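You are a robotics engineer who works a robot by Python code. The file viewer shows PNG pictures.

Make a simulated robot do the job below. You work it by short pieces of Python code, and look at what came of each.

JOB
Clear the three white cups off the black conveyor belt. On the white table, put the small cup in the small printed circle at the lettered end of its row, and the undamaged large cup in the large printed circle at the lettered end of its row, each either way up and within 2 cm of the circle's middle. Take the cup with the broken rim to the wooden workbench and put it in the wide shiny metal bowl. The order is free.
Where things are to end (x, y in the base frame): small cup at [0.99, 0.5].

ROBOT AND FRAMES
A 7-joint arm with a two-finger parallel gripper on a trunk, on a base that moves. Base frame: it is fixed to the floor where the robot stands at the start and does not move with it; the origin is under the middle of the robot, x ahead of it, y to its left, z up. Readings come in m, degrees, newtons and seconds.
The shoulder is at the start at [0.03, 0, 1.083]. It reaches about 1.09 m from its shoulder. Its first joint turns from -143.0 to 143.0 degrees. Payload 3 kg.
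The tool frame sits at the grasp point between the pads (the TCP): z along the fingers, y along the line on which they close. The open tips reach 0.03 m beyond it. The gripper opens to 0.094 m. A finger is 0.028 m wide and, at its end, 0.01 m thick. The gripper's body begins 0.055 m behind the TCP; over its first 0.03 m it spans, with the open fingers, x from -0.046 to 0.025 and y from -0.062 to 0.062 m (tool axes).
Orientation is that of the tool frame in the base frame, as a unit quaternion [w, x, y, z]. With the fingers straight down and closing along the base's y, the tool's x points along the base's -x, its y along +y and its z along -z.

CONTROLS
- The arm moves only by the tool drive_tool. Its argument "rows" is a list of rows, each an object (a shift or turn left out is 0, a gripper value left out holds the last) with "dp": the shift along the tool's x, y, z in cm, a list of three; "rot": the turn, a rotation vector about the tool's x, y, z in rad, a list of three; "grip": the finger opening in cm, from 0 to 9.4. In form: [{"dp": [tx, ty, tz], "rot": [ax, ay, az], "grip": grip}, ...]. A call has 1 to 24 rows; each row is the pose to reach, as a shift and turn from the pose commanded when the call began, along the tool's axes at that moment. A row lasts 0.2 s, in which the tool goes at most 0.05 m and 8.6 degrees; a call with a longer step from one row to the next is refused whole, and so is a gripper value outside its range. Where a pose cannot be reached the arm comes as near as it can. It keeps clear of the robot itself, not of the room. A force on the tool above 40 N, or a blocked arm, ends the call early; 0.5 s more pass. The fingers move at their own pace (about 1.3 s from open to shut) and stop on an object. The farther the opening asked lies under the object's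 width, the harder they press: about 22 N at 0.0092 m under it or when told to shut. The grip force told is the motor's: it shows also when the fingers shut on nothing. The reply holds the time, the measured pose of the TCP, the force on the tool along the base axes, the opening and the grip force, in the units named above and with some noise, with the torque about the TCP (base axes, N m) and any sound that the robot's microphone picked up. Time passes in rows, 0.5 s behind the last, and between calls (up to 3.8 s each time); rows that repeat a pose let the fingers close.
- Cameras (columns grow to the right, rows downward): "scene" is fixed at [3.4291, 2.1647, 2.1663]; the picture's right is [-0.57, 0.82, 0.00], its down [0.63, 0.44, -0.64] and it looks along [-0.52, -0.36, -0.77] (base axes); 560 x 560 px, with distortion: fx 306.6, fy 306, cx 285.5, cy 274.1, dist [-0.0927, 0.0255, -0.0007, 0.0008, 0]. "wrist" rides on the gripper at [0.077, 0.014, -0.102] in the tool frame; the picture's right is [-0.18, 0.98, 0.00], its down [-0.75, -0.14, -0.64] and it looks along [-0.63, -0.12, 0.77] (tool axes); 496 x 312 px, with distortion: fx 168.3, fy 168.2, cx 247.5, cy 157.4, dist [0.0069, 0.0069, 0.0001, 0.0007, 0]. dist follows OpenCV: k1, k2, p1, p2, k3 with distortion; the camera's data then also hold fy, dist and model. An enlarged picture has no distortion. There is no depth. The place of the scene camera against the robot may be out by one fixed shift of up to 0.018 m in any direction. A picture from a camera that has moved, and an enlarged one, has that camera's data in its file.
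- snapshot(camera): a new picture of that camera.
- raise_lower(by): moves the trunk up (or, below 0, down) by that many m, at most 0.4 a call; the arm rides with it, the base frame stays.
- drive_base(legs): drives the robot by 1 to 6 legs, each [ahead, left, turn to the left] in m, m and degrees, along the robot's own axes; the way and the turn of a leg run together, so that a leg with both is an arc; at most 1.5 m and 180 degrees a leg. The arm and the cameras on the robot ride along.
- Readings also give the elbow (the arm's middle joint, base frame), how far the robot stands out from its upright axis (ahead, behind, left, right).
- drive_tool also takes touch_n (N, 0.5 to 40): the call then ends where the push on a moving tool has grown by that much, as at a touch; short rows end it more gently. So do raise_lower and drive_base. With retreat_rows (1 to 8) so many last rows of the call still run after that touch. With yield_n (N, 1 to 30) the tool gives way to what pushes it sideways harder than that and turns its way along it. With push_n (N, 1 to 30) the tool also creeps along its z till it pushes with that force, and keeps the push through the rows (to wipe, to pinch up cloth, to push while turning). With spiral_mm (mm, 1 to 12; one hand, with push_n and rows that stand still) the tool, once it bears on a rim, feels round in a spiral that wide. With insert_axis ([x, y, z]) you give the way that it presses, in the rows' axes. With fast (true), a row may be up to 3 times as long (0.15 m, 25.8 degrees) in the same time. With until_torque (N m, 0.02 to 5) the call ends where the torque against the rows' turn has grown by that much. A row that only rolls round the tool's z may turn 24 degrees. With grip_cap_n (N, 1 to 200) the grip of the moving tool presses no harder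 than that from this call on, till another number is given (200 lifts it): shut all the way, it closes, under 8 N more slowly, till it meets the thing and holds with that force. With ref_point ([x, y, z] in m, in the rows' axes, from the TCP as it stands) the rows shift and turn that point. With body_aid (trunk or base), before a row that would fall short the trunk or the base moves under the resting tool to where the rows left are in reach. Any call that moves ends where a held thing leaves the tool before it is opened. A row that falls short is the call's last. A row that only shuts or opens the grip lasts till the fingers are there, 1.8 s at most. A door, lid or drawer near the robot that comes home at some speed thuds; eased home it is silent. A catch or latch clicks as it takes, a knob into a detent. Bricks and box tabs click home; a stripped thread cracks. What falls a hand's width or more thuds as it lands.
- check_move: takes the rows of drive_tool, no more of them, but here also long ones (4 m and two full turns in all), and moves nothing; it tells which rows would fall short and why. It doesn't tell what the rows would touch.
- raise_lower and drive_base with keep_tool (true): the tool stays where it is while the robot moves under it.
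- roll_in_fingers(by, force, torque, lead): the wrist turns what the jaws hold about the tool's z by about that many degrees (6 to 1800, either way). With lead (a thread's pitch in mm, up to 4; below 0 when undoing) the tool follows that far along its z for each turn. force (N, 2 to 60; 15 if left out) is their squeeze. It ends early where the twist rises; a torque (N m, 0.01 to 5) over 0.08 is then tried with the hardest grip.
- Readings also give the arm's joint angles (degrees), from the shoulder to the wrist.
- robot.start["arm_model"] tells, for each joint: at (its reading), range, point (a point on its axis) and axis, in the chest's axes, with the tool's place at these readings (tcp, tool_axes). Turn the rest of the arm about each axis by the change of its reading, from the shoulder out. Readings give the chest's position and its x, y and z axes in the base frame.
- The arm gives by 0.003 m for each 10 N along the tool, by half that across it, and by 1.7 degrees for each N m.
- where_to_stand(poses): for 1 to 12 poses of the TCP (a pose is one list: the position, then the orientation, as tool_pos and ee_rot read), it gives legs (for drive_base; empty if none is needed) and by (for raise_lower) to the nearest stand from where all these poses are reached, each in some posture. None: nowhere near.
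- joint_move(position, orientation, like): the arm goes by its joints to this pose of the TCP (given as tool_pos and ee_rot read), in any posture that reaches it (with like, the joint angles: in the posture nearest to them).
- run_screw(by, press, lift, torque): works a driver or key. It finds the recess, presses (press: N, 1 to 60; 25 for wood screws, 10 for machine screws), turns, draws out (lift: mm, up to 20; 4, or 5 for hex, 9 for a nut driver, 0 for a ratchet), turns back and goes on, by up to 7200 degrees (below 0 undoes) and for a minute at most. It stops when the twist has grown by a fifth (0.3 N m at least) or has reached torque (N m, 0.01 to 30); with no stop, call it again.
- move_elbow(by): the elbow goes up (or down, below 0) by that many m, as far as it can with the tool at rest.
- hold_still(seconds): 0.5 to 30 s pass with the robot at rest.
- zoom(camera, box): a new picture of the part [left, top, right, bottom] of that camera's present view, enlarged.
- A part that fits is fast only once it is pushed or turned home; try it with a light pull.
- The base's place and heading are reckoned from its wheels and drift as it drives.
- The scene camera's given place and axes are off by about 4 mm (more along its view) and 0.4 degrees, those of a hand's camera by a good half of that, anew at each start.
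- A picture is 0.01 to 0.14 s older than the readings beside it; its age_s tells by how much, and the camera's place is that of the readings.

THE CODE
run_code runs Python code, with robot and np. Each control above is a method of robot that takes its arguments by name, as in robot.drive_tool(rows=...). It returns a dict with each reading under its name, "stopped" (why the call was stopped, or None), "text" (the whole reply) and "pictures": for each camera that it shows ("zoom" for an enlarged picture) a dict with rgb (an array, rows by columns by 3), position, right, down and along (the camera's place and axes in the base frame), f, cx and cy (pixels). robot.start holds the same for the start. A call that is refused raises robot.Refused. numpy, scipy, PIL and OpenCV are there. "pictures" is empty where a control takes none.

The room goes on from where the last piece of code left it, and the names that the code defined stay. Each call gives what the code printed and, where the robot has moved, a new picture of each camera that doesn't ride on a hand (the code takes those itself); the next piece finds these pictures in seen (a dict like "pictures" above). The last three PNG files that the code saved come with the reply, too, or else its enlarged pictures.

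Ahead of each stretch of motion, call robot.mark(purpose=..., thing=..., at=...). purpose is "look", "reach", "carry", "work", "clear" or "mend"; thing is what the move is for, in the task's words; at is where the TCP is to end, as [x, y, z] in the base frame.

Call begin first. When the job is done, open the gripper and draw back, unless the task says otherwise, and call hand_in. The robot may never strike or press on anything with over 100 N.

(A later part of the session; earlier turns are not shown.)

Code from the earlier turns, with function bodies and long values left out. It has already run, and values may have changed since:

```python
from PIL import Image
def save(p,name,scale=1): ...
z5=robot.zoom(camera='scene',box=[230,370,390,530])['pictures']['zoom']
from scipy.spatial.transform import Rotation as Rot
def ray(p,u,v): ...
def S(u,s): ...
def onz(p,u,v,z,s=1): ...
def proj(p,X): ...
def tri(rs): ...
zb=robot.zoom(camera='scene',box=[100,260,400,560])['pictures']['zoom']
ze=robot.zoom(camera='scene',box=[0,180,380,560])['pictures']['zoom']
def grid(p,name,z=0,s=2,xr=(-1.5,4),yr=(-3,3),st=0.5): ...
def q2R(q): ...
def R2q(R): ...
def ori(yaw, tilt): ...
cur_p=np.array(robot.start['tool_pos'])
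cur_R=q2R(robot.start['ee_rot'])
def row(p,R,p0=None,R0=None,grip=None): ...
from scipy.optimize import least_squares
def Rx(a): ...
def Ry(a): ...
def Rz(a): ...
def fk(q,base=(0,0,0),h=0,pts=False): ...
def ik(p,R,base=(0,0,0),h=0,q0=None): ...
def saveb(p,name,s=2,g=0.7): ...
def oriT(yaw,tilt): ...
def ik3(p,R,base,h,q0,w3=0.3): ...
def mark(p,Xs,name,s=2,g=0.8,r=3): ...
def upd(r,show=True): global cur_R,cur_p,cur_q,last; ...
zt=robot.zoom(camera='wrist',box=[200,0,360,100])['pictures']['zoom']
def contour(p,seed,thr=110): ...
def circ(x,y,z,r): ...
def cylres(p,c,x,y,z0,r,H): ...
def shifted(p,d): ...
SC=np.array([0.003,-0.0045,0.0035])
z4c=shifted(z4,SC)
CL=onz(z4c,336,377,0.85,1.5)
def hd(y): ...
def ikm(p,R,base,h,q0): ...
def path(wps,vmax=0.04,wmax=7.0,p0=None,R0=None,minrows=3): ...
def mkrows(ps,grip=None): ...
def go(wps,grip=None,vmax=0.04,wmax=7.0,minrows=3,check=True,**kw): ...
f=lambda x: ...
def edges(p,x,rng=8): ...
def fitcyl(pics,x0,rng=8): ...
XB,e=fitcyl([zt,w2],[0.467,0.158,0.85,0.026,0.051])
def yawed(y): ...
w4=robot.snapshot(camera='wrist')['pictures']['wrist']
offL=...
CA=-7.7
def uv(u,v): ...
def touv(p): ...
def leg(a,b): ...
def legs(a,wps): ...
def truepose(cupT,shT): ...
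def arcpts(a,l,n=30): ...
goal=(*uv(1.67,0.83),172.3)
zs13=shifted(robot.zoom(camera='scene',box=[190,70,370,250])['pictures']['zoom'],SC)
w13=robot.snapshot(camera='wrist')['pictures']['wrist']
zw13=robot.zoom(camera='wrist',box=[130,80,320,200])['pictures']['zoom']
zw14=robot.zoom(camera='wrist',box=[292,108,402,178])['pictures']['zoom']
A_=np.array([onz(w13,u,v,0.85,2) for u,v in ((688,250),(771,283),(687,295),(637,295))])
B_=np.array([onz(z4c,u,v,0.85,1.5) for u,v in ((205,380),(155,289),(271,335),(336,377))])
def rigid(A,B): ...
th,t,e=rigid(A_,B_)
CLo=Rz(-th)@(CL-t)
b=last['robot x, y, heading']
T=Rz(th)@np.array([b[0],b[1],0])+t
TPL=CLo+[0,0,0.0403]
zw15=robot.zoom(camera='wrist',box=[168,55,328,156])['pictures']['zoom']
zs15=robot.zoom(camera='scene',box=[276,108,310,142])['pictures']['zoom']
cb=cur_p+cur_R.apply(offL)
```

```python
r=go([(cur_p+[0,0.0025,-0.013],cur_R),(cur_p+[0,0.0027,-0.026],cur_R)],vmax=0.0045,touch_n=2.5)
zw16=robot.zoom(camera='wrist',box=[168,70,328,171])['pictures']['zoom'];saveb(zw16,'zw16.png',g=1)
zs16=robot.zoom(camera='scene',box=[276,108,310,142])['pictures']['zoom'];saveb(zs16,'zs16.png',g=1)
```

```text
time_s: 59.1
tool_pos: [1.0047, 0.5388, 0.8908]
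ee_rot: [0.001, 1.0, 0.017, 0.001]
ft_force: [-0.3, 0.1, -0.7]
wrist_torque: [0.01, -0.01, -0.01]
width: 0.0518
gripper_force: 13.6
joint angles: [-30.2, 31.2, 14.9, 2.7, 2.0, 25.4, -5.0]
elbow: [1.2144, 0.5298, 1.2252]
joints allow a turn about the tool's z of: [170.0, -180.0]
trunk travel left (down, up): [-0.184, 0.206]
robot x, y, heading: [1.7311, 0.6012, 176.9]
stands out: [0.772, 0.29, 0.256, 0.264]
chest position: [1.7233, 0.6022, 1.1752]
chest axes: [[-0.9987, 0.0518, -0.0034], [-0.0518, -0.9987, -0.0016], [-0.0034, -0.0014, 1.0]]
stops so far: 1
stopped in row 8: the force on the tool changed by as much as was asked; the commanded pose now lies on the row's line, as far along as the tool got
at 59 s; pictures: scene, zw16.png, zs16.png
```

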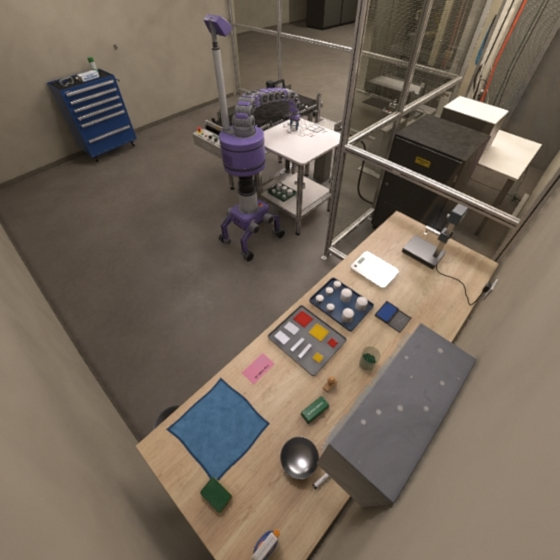

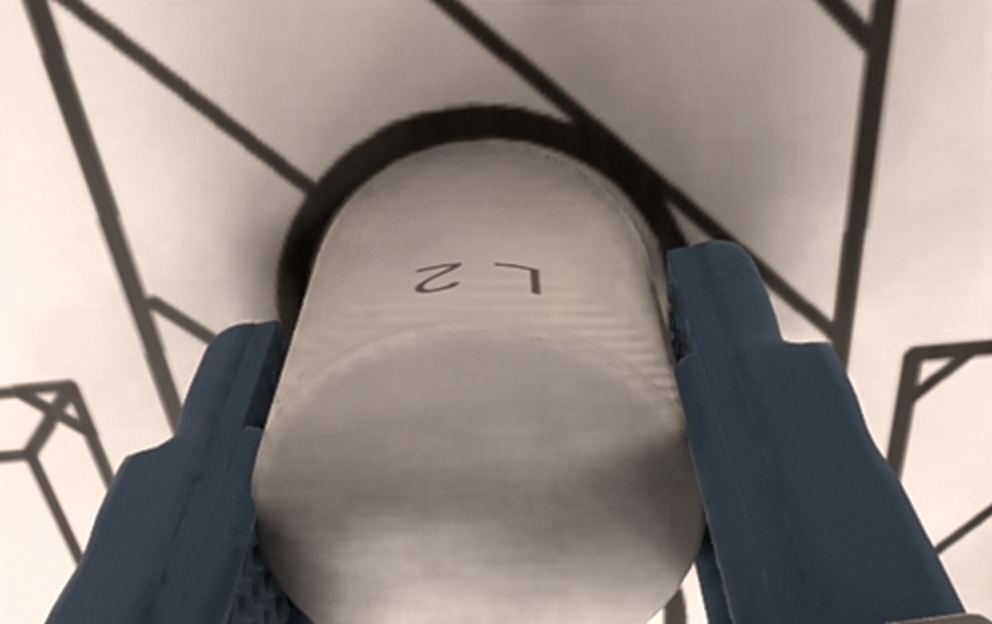

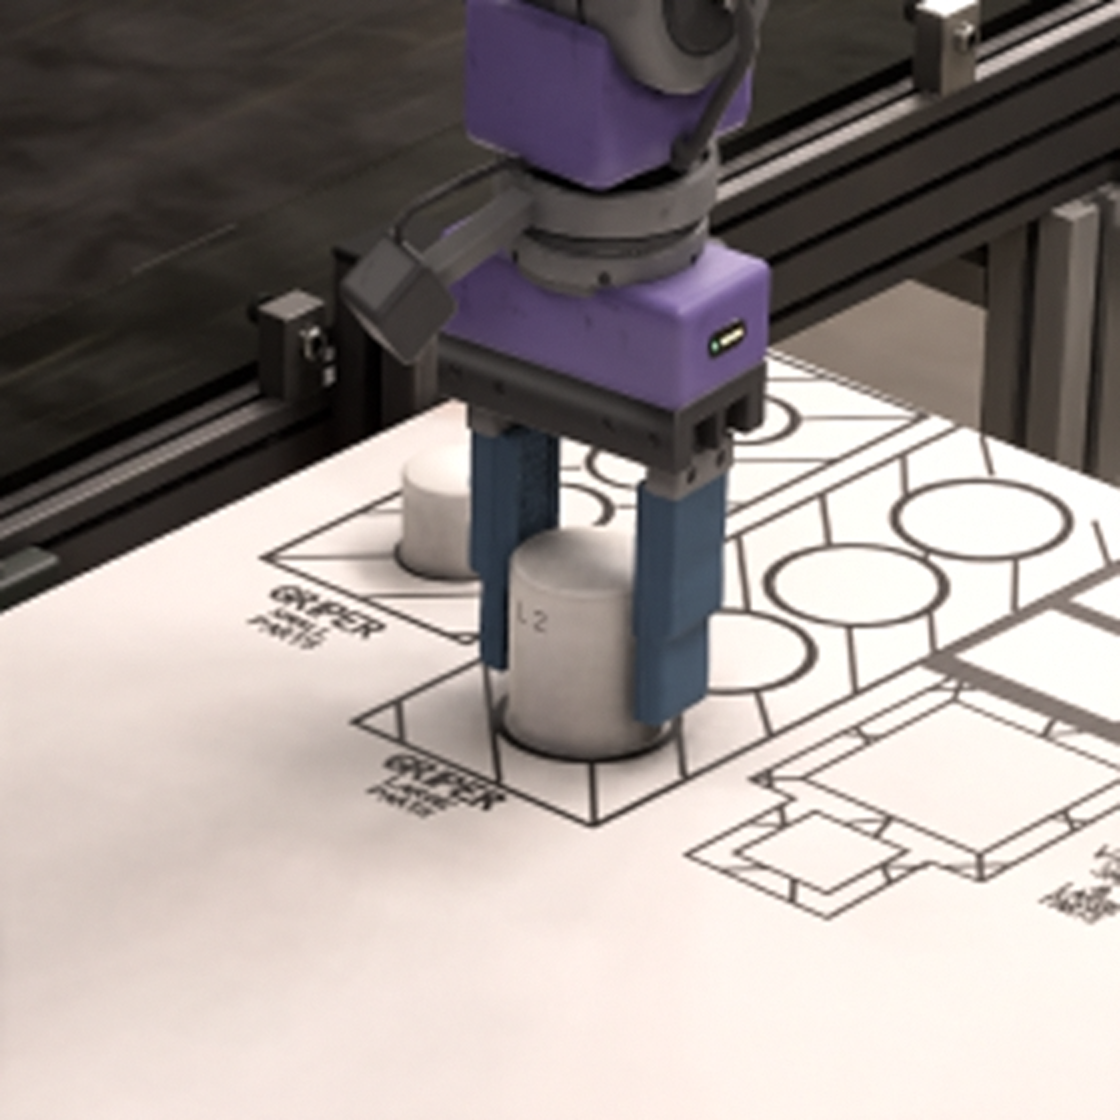

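```python
b=last['robot x, y, heading']
tv=np.array([b[0],b[1],1.085])+0.56*hd(b[2]+3)
robot.mark(purpose='clear',thing='undamaged large cup',at=tv.tolist())
upd(robot.drive_tool(rows=[{'grip':8.4}]),False);print(last['width'],last['stopped'])
r=go([(cur_p+[0.003,0,0.055],cur_R),(tv,ori(b[2]+8,0))],vmax=0.04)
zs17=robot.zoom(camera='scene',box=[276,108,310,142])['pictures']['zoom'];saveb(zs17,'zs17.png',g=1)
for u,v,z in ((298,66,0.90),(422,42,0.90)):
    d=onz(zt,u,v,z,2)-XB[:3];print('notch edge',np.degrees(np.arctan2(d[1],d[0]))%360)
WP=[(*uv(1.99,0.56),165),(*uv(1.96,-0.14),150),(*uv(1.62,-0.42),137),(*uv(0.76,-0.39),122)]
L=legs(T,WP);print(L)
a=T;A=[]
for l in L: x=arcpts(a,l);A.append(x);a=x[-1]
A=np.vstack(A)
for n,p in dict(hook=(1.68,0.41),p1=(1.62,0.46),p2=(1.62,0.0),motor=(0.92,-0.13),motor2=(0.75,-0.12),motor3=(1.08,-0.13),leg=(1.244,0.016),leg0=(0.416,0.025),dev=(0.5,-0.12)).items(): print(n,np.linalg.norm(A[:,:2]-uv(*p),axis=1).min().round(3))
if r and not r['stopped']:
    robot.mark(purpose='reach',thing='cup with the broken rim',at=[0.470,0.159,0.89])
    upd(robot.drive_base(legs=L))
w18=robot.snapshot(camera='wrist')['pictures']['wrist'];saveb(w18,'w18.png',g=0.8)
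zs18=shifted(robot.zoom(camera='scene',box=[175,20,335,180])['pictures']['zoom'],SC);saveb(zs18,'zs18.png')
```

```text
0.0839 None
time_s: 62.8
tool_pos: [1.1709, 0.604, 1.0854]
ee_rot: [-0.001, 0.999, 0.045, -0.002]
ft_force: [0.5, -0.3, -0.1]
wrist_torque: [-0.02, 0.03, -0.02]
width: 0.0839
gripper_force: 0.1
joint angles: [-19.1, 12.2, 17.0, 21.8, -33.1, 18.5, 9.1]
elbow: [1.3392, 0.6453, 1.4731]
joints allow a turn about the tool's z of: [190.0, -180.0]
trunk travel left (down, up): [-0.184, 0.206]
robot x, y, heading: [1.7311, 0.6012, 176.9]
stands out: [0.617, 0.29, 0.256, 0.264]
chest position: [1.7248, 0.6029, 1.1779]
chest axes: [[-0.9987, 0.0519, -0.0024], [-0.0519, -0.9987, -0.0007], [-0.0025, -0.0005, 1.0]]
stops so far: 1
notch edge 208.22651143756494
notch edge 140.05404571843366
[[-0.31985190069708364, 0.2563984264281272, -7.133193697079662], [-0.15023600369387954, 0.6863982742321978, -15.0], [0.16340351987729096, 0.41004109782102954, -13.0], [0.6532548826184524, 0.563916673224781, -15.0]]
hook 0.319
p1 0.33
p2 0.336
motor 0.281
motor2 0.27
motor3 0.297
leg 0.451
leg0 0.539
dev 0.375
time_s: 75.7
tool_pos: [0.38, -0.1258, 1.0847]
ee_rot: [-0.001, 0.921, -0.39, -0.001]
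ft_force: [-0.5, -0.8, -1.3]
wrist_torque: [-0.02, 0.02, 0.02]
width: 0.0839
gripper_force: 0.0
joint angles: [-19.1, 12.2, 17.0, 21.8, -33.1, 18.5, 9.1]
elbow: [0.5172, -0.2304, 1.4733]
trunk travel left (down, up): [-0.184, 0.206]
robot x, y, heading: [0.7288, -0.5611, 125.5]
stands out: [0.617, 0.3, 0.268, 0.266]
chest position: [0.7267, -0.5566, 1.1767]
chest axes: [[-0.5843, 0.8115, -0.0025], [-0.8115, -0.5843, -0.0007], [-0.002, 0.0016, 1.0]]
stops so far: 1
at 76 s; pictures: scene, zs17.png, w18.png, zs18.png
```

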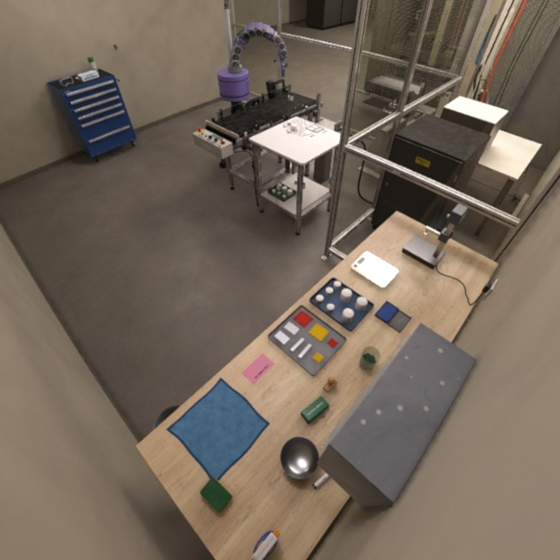

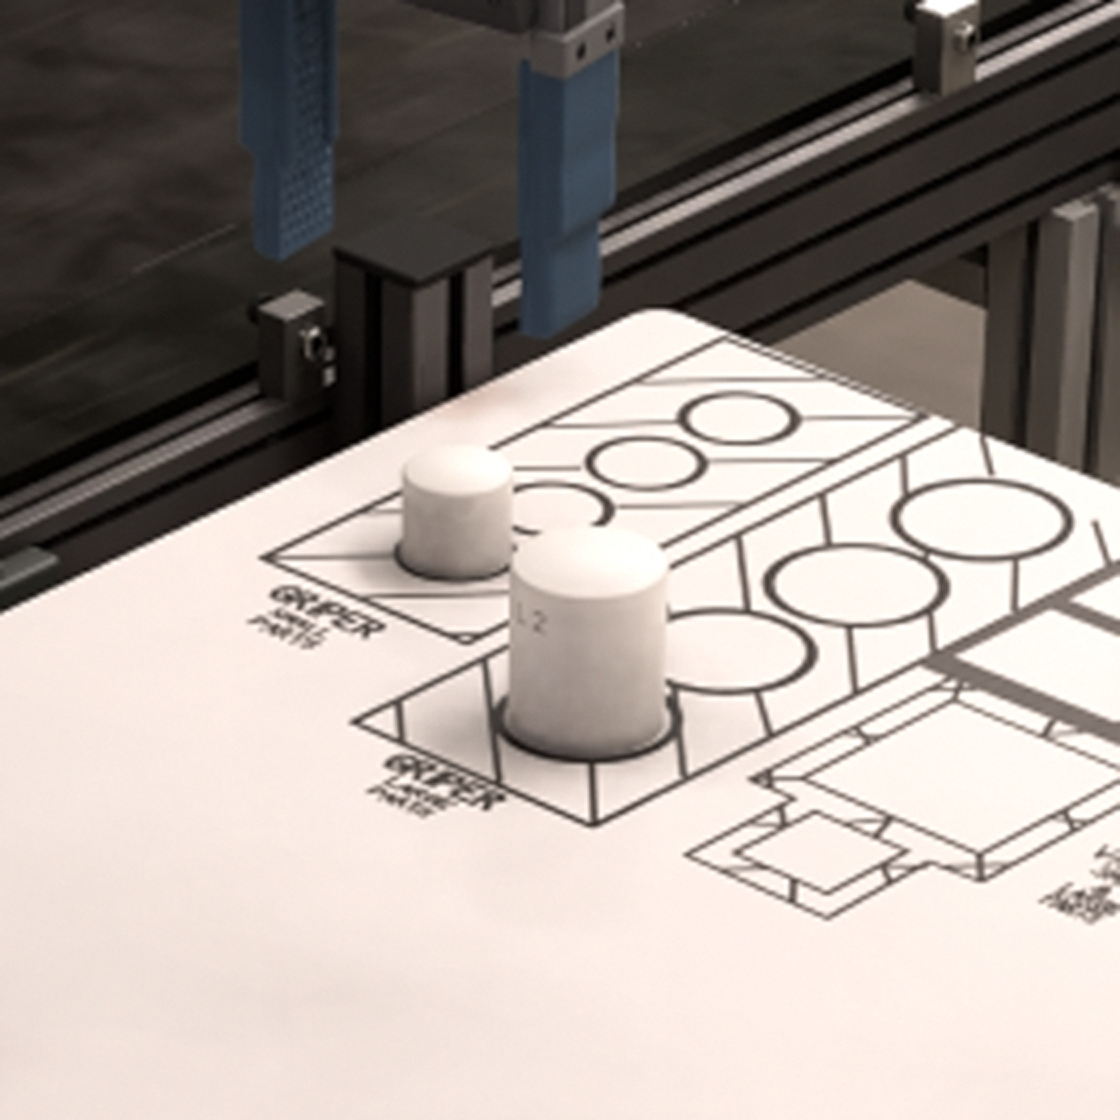

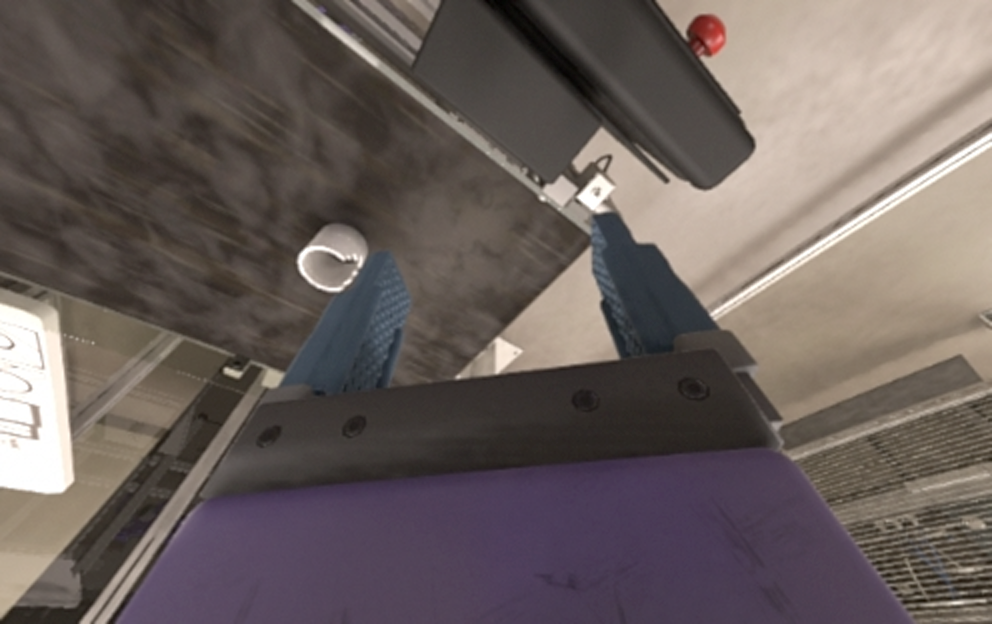

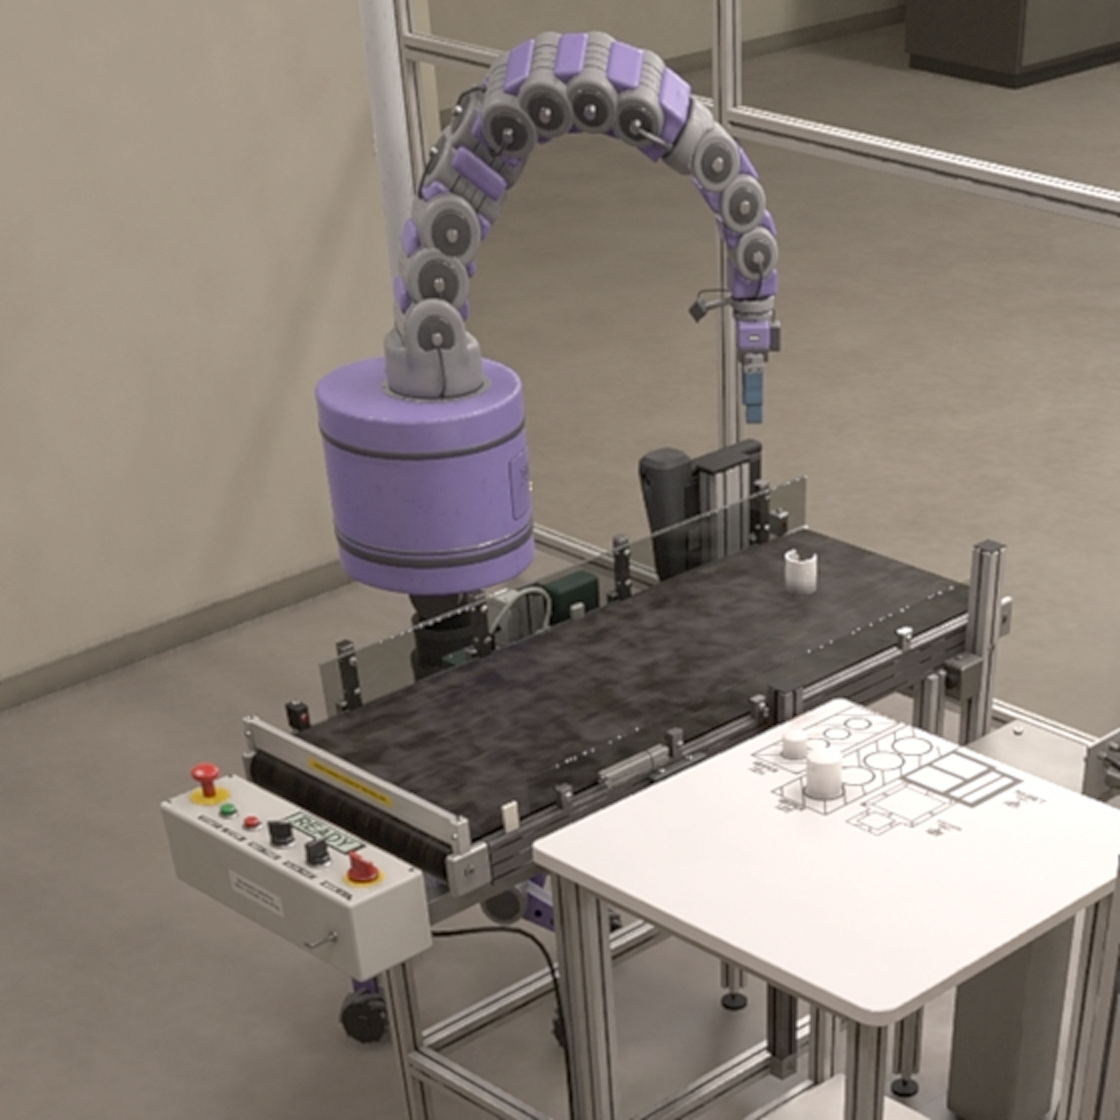

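```python
zw19=robot.zoom(camera='wrist',box=[125,102,210,156])['pictures']['zoom']
PBo=onz(w18,329,268,0.902,2);PBo[2]=0.85
# conveyor heading in the present reckoning from the belt's far edge
e1,e2=onz(w18,20,278,0.85,2),onz(w18,265,368,0.85,2);d=e1-e2;ang=np.degrees(np.arctan2(d[1],d[0]));print('belt dir',ang)
x=np.r_[PBo,0.026,0.0516];c=edges(zw19,x,8)
s=least_squares(lambda y:cylres(zw19,c,y[0],y[1],0.85,0.026,0.0516),x[:2],x_scale=0.001,loss='cauchy',f_scale=0.5);print(PBo,s.x);PBo[:2]=s.x
b=last['robot x, y, heading'];print('dist',np.hypot(*(PBo[:2]-b[:2])),'dir',np.degrees(np.arctan2(*(PBo[:2]-b[:2])[::-1])))
th=np.radians(CA-ang);t=np.array([0.470,0.159,0.85])-Rz(th)@PBo
T=Rz(th)@np.array([b[0],b[1],0])+t;T[2]=b[2]+np.degrees(th);print(T,touv(T))
print(truepose(onz(zs18,754,411,1.056,2),onz(zs18,436,388,1.091,2)))
mark(zw19,np.vstack([circ(*PBo,0.026),circ(*PBo[:2],0.9016,0.026)])[::3],'zw19.png',r=2,g=1)
```

```text
belt dir -4.350819080054441
[0.4627 0.0491 0.85  ] [0.464  0.0528]
dist 0.6686028880277443 dir 113.3313296399234
[  0.6985  -0.4694 122.1508] [ 0.7551 -0.3715]
len 0.5249266980365348 0.5255355536184666 dth -3.309690552522543
[  0.692   -0.4628 122.1903]
at 76 s; pictures: zw19.png
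```

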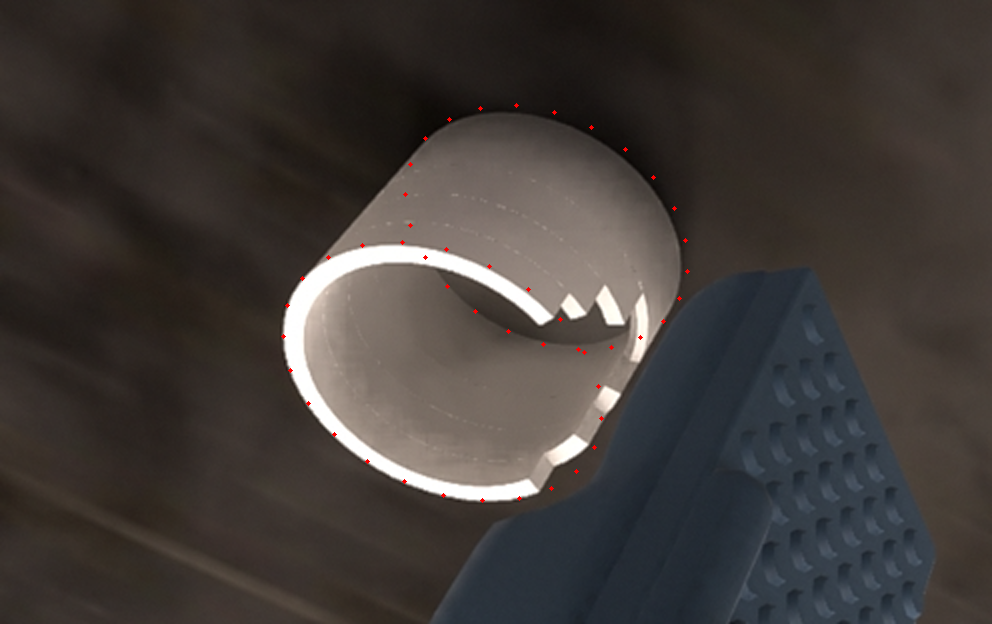

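```python
an=[]
for u,v in ((545,320),(535,490)):
    d=onz(zw19,u,v,0.9016,2)-PBo;an.append(np.degrees(np.arctan2(d[1],d[0]))%360)
print(an);YB=float(np.mean(an))-5;print(YB)
GB=PBo+[0,0,0.051]
robot.mark(purpose='reach',thing='cup with the broken rim',at=GB.tolist())
mid=cur_p+(GB-cur_p)*0.68;mid[2]=1.06
r=go([(mid,ori(134+(YB-134)*0.65,0)),(GB+[0,0,0.065],ori(YB,0))],vmax=0.04)
zw20=robot.zoom(camera='wrist',box=[148,40,348,166])['pictures']['zoom']
x=np.r_[PBo,0.026,0.0516];c=edges(zw20,x,8)
s=least_squares(lambda y:cylres(zw20,c,y[0],y[1],0.85,0.026,0.0516),x[:2],x_scale=0.001,loss='cauchy',f_scale=0.5);print(PBo,s.x)
mark(zw20,np.vstack([circ(*s.x,0.85,0.026),circ(*s.x,0.9016,0.026)])[::3],'zw20.png',r=2,g=1)
zs20=robot.zoom(camera='scene',box=[265,70,315,120])['pictures']['zoom'];saveb(zs20,'zs20.png')
```

```text
[np.float64(242.37892892576272), np.float64(143.44203292954185)]
187.9104809276523
time_s: 78.7
tool_pos: [0.4659, 0.0531, 0.9654]
ee_rot: [0.001, 0.998, 0.069, 0.0]
ft_force: [-1.3, -0.4, -0.2]
wrist_torque: [0.0, 0.02, 0.0]
width: 0.0839
gripper_force: 0.0
joint angles: [-16.2, 23.1, 21.7, 10.4, -15.5, 21.5, -80.8]
elbow: [0.522, -0.1297, 1.3377]
joints allow a turn about the tool's z of: [260.0, -90.0]
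trunk travel left (down, up): [-0.184, 0.206]
robot x, y, heading: [0.7288, -0.5611, 125.5]
stands out: [0.715, 0.299, 0.268, 0.266]
chest position: [0.7271, -0.5544, 1.1764]
chest axes: [[-0.5843, 0.8115, -0.0031], [-0.8116, -0.5843, 0.0001], [-0.0017, 0.0025, 1.0]]
stops so far: 1
[0.464  0.0528 0.85  ] [0.4624 0.0529]
at 79 s; pictures: scene, zw20.png, zs20.png
```

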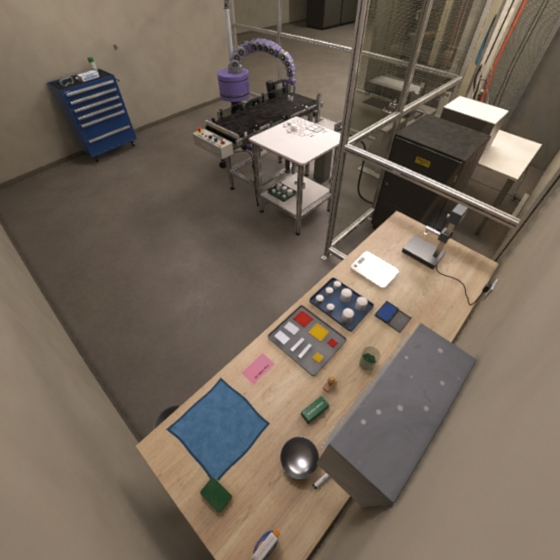

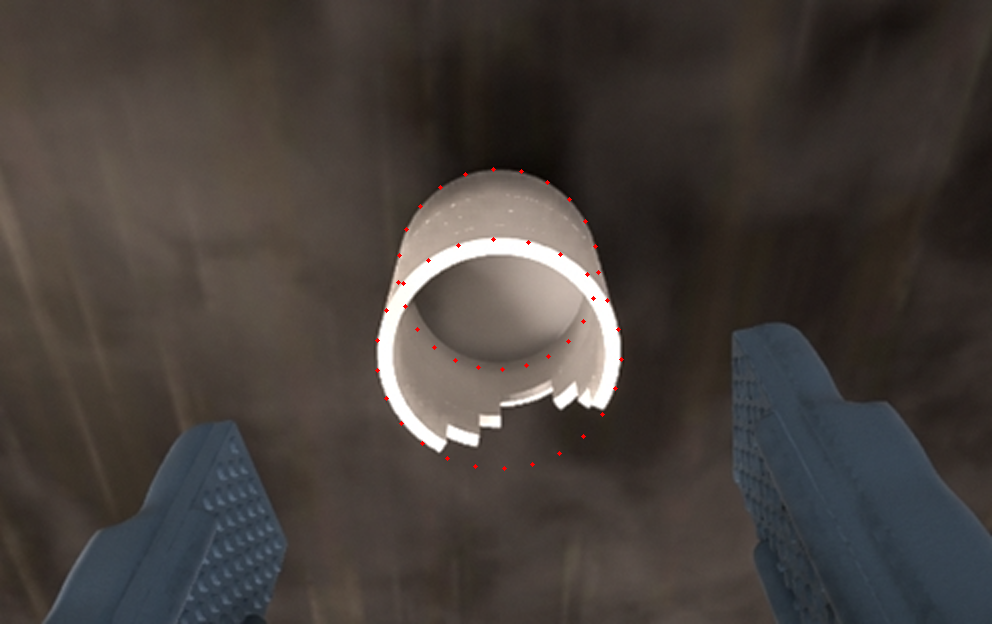

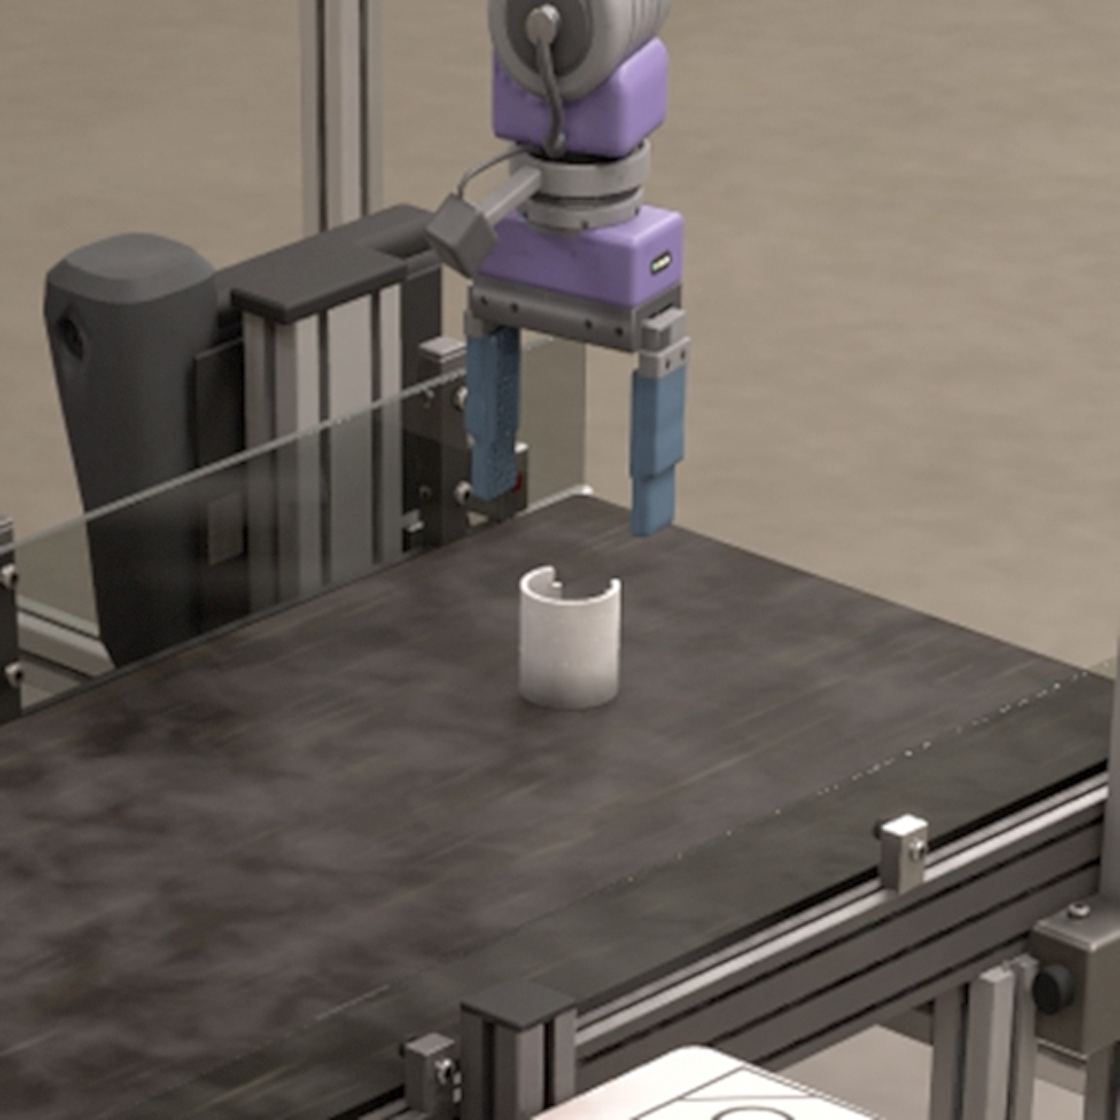

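```python
PBo[:2]=s.x
im=Image.fromarray(np.asarray(w4['rgb']).astype(np.uint8)).crop((290,80,420,170)).resize((1040,720),Image.BICUBIC);im.save('w4crop.png')
z21=shifted(robot.zoom(camera='scene',box=[270,300,490,520])['pictures']['zoom'],SC);saveb(z21,'z21.png')
zbc=shifted(zb,SC);z5c=shifted(z5,SC)
for z in (0.8,0.85,0.9,0.95):
    print(z,'bench corner',onz(zbc,141,602,z,1.8),touv(onz(zbc,141,602,z,1.8)),'back',touv(onz(zbc,832,768,z,1.8)),'bowl',onz(z5c,365,441,z+0.06,1.5),touv(onz(z5c,365,441,z+0.06,1.5)))
print(tri([ray(zbc,S(141,1.8),S(602,1.8)),ray(w4,S(607,2),S(251,2))]))
```

```text
0.8 bench corner [3.6074 1.5337 0.8   ] [3.3694 2.0032] back [2.9162 2.7428] bowl [3.2576 2.1031 0.86  ] [2.9465 2.5206]
0.85 bench corner [3.601  1.5566 0.85  ] [3.36  2.025] back [2.9233 2.7376] bowl [3.2643 2.1053 0.91  ] [2.9528 2.5236]
0.9 bench corner [3.5946 1.5795 0.9   ] [3.3506 2.0468] back [2.9305 2.7324] bowl [3.271  2.1074 0.96  ] [2.9591 2.5267]
0.95 bench corner [3.5882 1.6023 0.95  ] [3.3412 2.0686] back [2.9376 2.7273] bowl [3.2776 2.1096 1.01  ] [2.9654 2.5297]
(array([3.5794, 1.6199, 0.9226]), [np.float64(0.02938904724102017), np.float64(0.029389047241020348)])
at 79 s; pictures: w4crop.png, z21.png
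```

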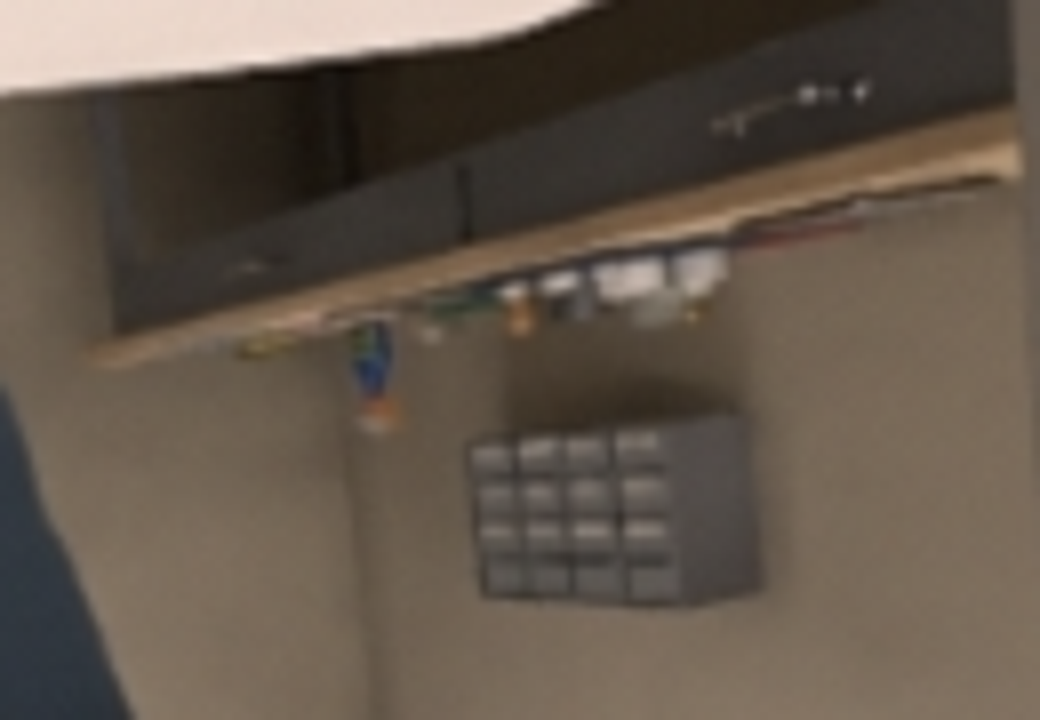

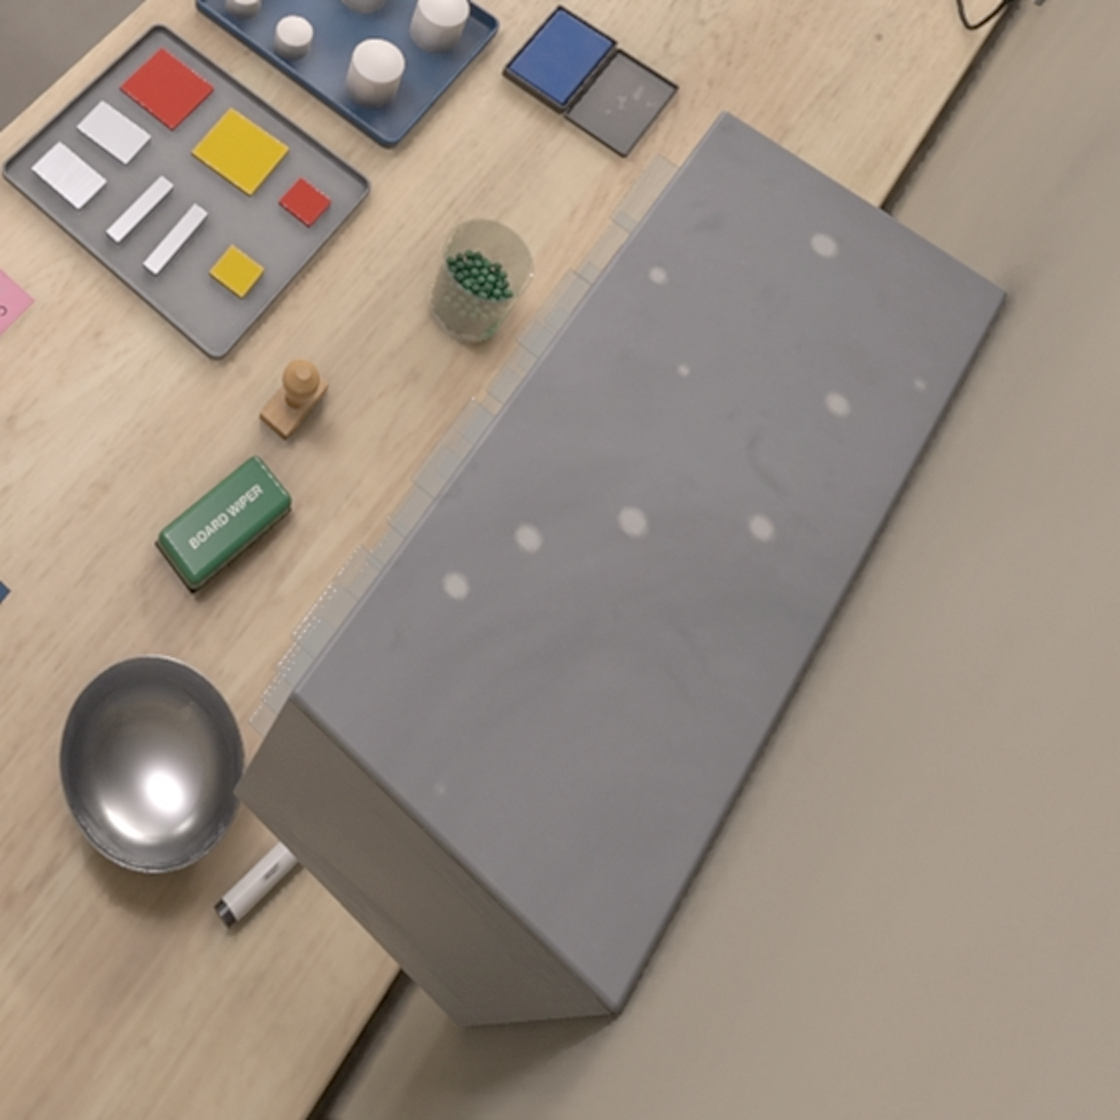

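```python
wr=lambda u,v: ray(w4,290+S(u,8),80+S(v,8))
for n,a,b_ in (('front top +x',(296,695),(483,597)),('front bot +x',(236,792),(470,440)),('front top -x',(724,113),(685,605)),('back top -x',(1005,293),(765,590)),('stamp top',(301,378),(520,332))):
    X,e=tri([ray(z21,S(a[0],2),S(a[1],2)),wr(*b_)]);Y=onz(z21,*a,X[2],2);print(n,X,round(e[0],3),touv(Y))
for z in (1.18,1.22,1.26): print(z,touv(onz(z21,236,792,z,2)),touv(onz(z21,465,1026,z,2)))
for z in (1.42,1.46,1.5,1.54): print(z,touv(onz(z21,296,695,z,2)),touv(onz(z21,618,1013,z,2)))
rimpx=[(361,331),(270,438),(367,552),(458,432),(293,368),(430,362),(298,518),(432,520)]
def fitcirc(P):
    s=least_squares(lambda x:np.hypot(P[:,0]-x[0],P[:,1]-x[1])-x[2],[*P[:,:2].mean(0),0.07]);return s.x,s.fun.std()
for z in (0.94,0.97,1.0):
    c,e=fitcirc(np.array([onz(z5c,u,v,z,1.5) for u,v in rimpx]));print(z,c,touv(c),e)
for z in (0.25,0.3,0.35): print('bin',[touv(onz(zbc,u,v,z,1.8)) for u,v in ((202,540),(235,480),(288,462))])
print('wall',touv(onz(shifted(ze,SC),400,700,0,2)),touv(onz(shifted(ze,SC),150,315,0,2)))
```

```text
front top +x [3.2761 2.1717 1.4592] 0.007 [2.9603 2.5863]
front bot +x [3.2762 2.173  1.1618] 0.01 [2.9623 2.5852]
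front top -x [2.8752 2.2251 1.4509] 0.004 [2.5555 2.5884]
back top -x [2.8999 2.3823 1.4544] 0.003 [2.5585 2.7475]
stamp top [2.9672 2.063  0.9821] 0.006 [2.6684 2.438 ]
1.18 [2.965  2.5855] [2.965  2.7442]
1.22 [2.9709 2.5861] [2.971  2.7384]
1.26 [2.9768 2.5866] [2.9769 2.7325]
1.42 [2.952  2.5855] [2.9544 2.7533]
1.46 [2.9605 2.5863] [2.9629 2.7451]
1.5 [2.969  2.5871] [2.9713 2.737 ]
1.54 [2.9776 2.5878] [2.9797 2.7288]
0.94 [3.2662 2.1048 0.0688] [2.9548 2.5235] 0.0004536670330118664
0.97 [3.2703 2.1062 0.0671] [2.9586 2.5253] 0.0004426001839385756
1.0 [3.2743 2.1075 0.0654] [2.9624 2.5272] 0.00043153333486512766
bin [array([3.3457, 1.7548]), array([3.2467, 1.7092]), array([3.1592, 1.7562])]
bin [array([3.3396, 1.7768]), array([3.2432, 1.7325]), array([3.158 , 1.7782])]
bin [array([3.3335, 1.7989]), array([3.2397, 1.7557]), array([3.1568, 1.8002])]
wall [3.4851 1.5015] [ 3.4603 -0.1602]
at 79 s; pictures: none, as the robot has not moved
```

```python
TB=30
GB=PBo-0.008*hd(YB)+[0,0,0.050]
robot.mark(purpose='reach',thing='cup with the broken rim',at=GB.tolist())
r=go([(GB+[0,0,0.025]-0.004*hd(YB),ori(YB,TB-4)),(GB,ori(YB,TB))],vmax=0.02,wmax=6)
zw22=robot.zoom(camera='wrist',box=[148,70,348,196])['pictures']['zoom']
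mark(zw22,np.vstack([circ(*PBo,0.026),circ(*PBo[:2],0.9016,0.026)])[::3],'zw22.png',r=2,g=1)
print(GB,cur_p,cur_R.inv().apply(PBo-cur_p))
if r and not r['stopped'] and np.linalg.norm(cur_p-GB)<0.005:
    upd(robot.drive_tool(rows=[{'grip':3.8}],grip_cap_n=14))
    gp,gR=cur_p.copy(),cur_R
zw23=robot.zoom(camera='wrist',box=[148,70,348,196])['pictures']['zoom'];saveb(zw23,'zw23.png',g=1)
zs23=robot.zoom(camera='scene',box=[265,70,315,120])['pictures']['zoom'];saveb(zs23,'zs23.png')
```

```text
time_s: 80.8
tool_pos: [0.4688, 0.055, 0.9006]
ee_rot: [0.017, 0.964, 0.068, -0.256]
ft_force: [0.9, 0.4, 0.6]
wrist_torque: [-0.02, 0.0, 0.03]
width: 0.0839
gripper_force: 0.1
joint angles: [-9.1, 26.5, 25.6, 10.5, 23.4, 21.2, -115.8]
elbow: [0.6021, -0.0998, 1.2637]
joints allow a turn about the tool's z of: [280.0, -50.0]
trunk travel left (down, up): [-0.184, 0.206]
robot x, y, heading: [0.7288, -0.5611, 125.5]
stands out: [0.709, 0.299, 0.268, 0.309]
chest position: [0.7272, -0.5559, 1.1762]
chest axes: [[-0.5843, 0.8115, -0.003], [-0.8115, -0.5843, 0.0007], [-0.0012, 0.0028, 1.0]]
stops so far: 1
[0.4703 0.054  0.9   ] [0.4688 0.055  0.9006] [0.0193 0.0013 0.0472]
time_s: 82.4
tool_pos: [0.4695, 0.0562, 0.9002]
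ee_rot: [0.015, 0.964, 0.064, -0.258]
ft_force: [-1.1, -1.6, 2.8]
mean force: [0.01, 0.21, 0.23]
wrist_torque: [-0.04, 0.06, 0.01]
width: 0.0507
gripper_force: 12.5
joint angles: [-9.0, 26.5, 25.7, 10.6, 23.6, 21.1, -115.8]
elbow: [0.604, -0.0982, 1.2612]
joints allow a turn about the tool's z of: [280.0, -50.0]
trunk travel left (down, up): [-0.184, 0.206]
robot x, y, heading: [0.7288, -0.5611, 125.5]
stands out: [0.694, 0.299, 0.268, 0.31]
chest position: [0.7273, -0.5561, 1.1762]
chest axes: [[-0.5843, 0.8115, -0.0028], [-0.8115, -0.5843, 0.0006], [-0.0012, 0.0026, 1.0]]
stops so far: 1
at 82 s; pictures: scene, zw22.png, zw23.png, zs23.png
```

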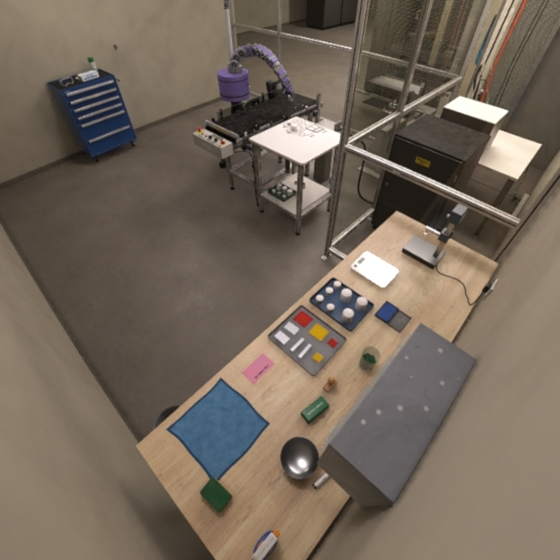

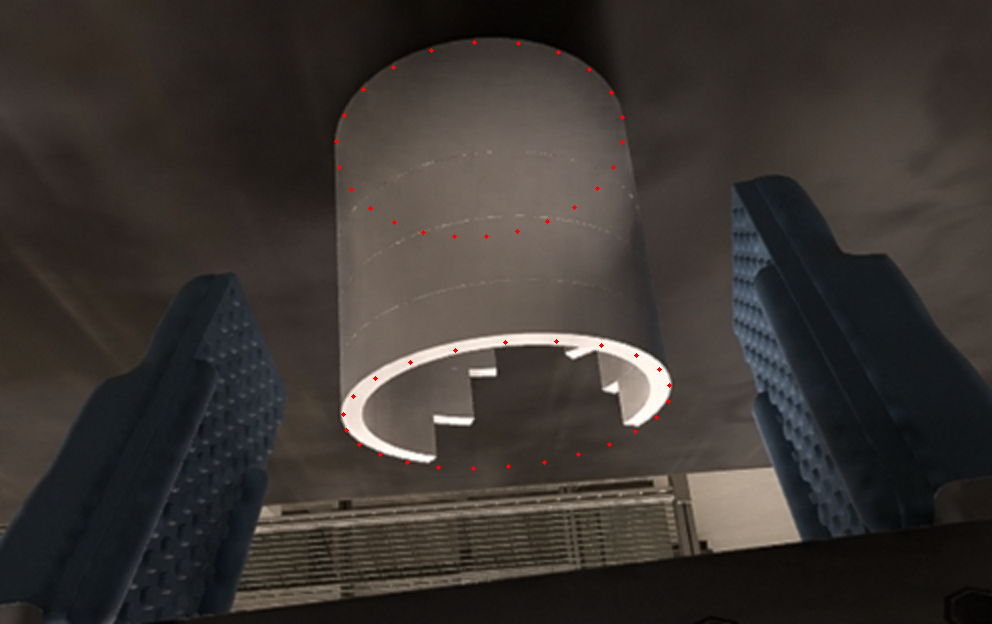

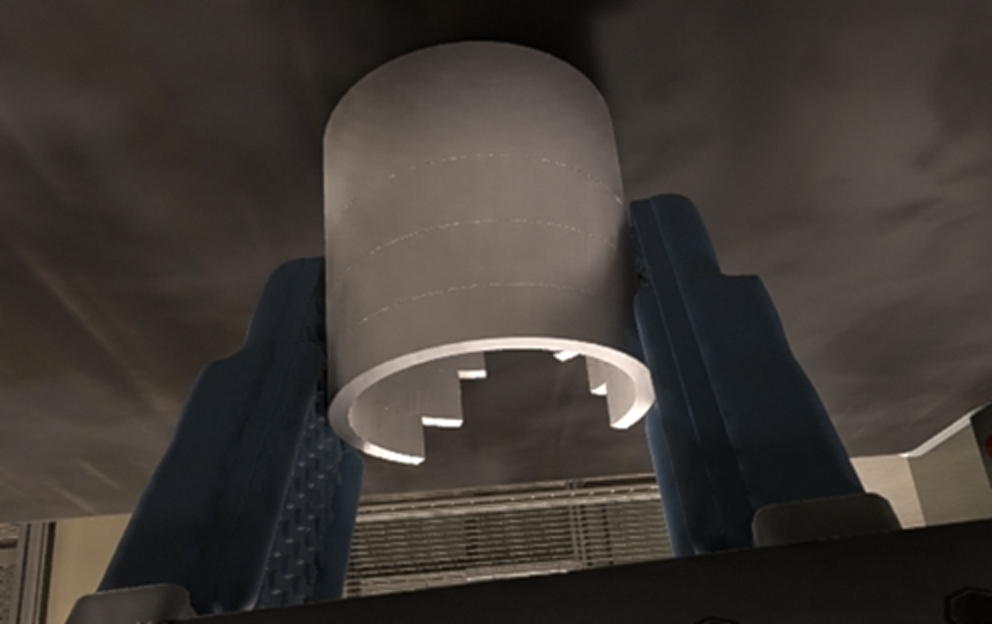

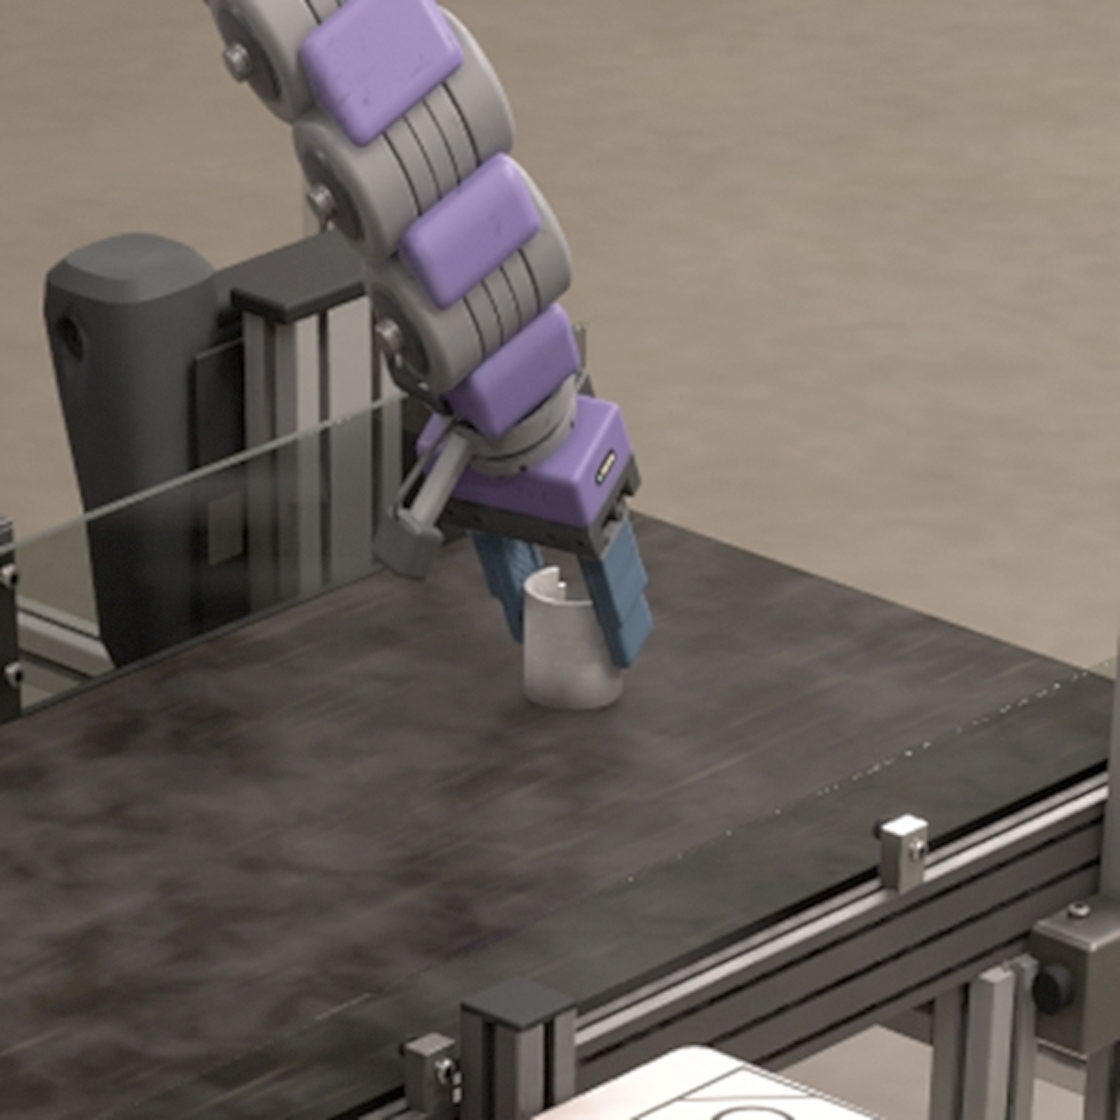

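```python
offB=gR.inv().apply(PBo+[0.001,0,0]-gp);offB[1]=0;print(offB)
yb=lambda y: Rot.from_euler('z',y-YB,degrees=True)*gR
BW=np.array([3.269,2.106,0.905])
robot.mark(purpose='carry',thing='cup with the broken rim',at=(BW+[0,0,0.05]).tolist())
b=last['robot x, y, heading']
tv=np.array([b[0],b[1],1.095])+0.66*hd(118)
r=go([(gp+[0,0,0.06],yb(180)),(tv,yb(122))],vmax=0.04,wmax=8)
zw24=robot.zoom(camera='wrist',box=[148,70,348,196])['pictures']['zoom'];saveb(zw24,'zw24.png',g=1)
T=np.array([0.696,-0.467,122.2])
L=legs(T,[(*uv(1.55,-0.43),102),(*uv(1.94,-0.19),88),(*uv(2.56,1.12),74)]);print(L)
if r and not r['stopped'] and last['width']>0.048:
    upd(robot.drive_base(legs=L))
w25=robot.snapshot(camera='wrist')['pictures']['wrist'];saveb(w25,'w25.png',g=0.8)
zs25=shifted(robot.zoom(camera='scene',box=[60,140,380,460])['pictures']['zoom'],SC);saveb(zs25,'zs25.png')
```

```text
[0.0194 0.     0.0467]
time_s: 85.0
tool_pos: [0.4194, 0.0196, 1.0947]
ee_rot: [-0.127, 0.845, -0.469, -0.223]
ft_force: [-0.4, 0.5, -0.5]
wrist_torque: [-0.02, -0.04, 0.01]
width: 0.0507
gripper_force: 12.6
joint angles: [10.4, 12.6, -1.8, 25.1, 20.7, 4.2, -22.7]
elbow: [0.5424, -0.2128, 1.4714]
joints allow a turn about the tool's z of: [220.0, -200.0]
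trunk travel left (down, up): [-0.184, 0.206]
robot x, y, heading: [0.7288, -0.5611, 125.5]
stands out: [0.679, 0.299, 0.268, 0.266]
chest position: [0.7273, -0.5568, 1.1769]
chest axes: [[-0.5843, 0.8116, -0.0025], [-0.8116, -0.5843, -0.0003], [-0.0017, 0.0019, 1.0]]
stops so far: 1
[[-0.45124117828779736, -0.6656123100122956, -20.200000000000003], [0.14875806151981136, -0.4343011700409912, -14.0], [1.3270277609409054, -0.5915906181002138, -14.0]]
time_s: 98.6
tool_pos: [2.8808, 1.3961, 1.095]
ee_rot: [0.211, -0.572, 0.778, 0.153]
ft_force: [-0.4, 0.4, 0.5]
wrist_torque: [0.02, 0.03, -0.01]
width: 0.0507
gripper_force: 12.4
joint angles: [10.3, 12.6, -1.8, 25.2, 20.9, 4.0, -22.5]
elbow: [2.7865, 1.1486, 1.4726]
trunk travel left (down, up): [-0.184, 0.206]
robot x, y, heading: [2.6481, 0.7834, 76.8]
stands out: [0.679, 0.294, 0.267, 0.269]
chest position: [2.6492, 0.7861, 1.1763]
chest axes: [[0.2298, 0.9732, -0.0024], [-0.9732, 0.2298, 0.0002], [0.0007, 0.0023, 1.0]]
stops so far: 1
at 99 s; pictures: scene, zw24.png, w25.png, zs25.png
```

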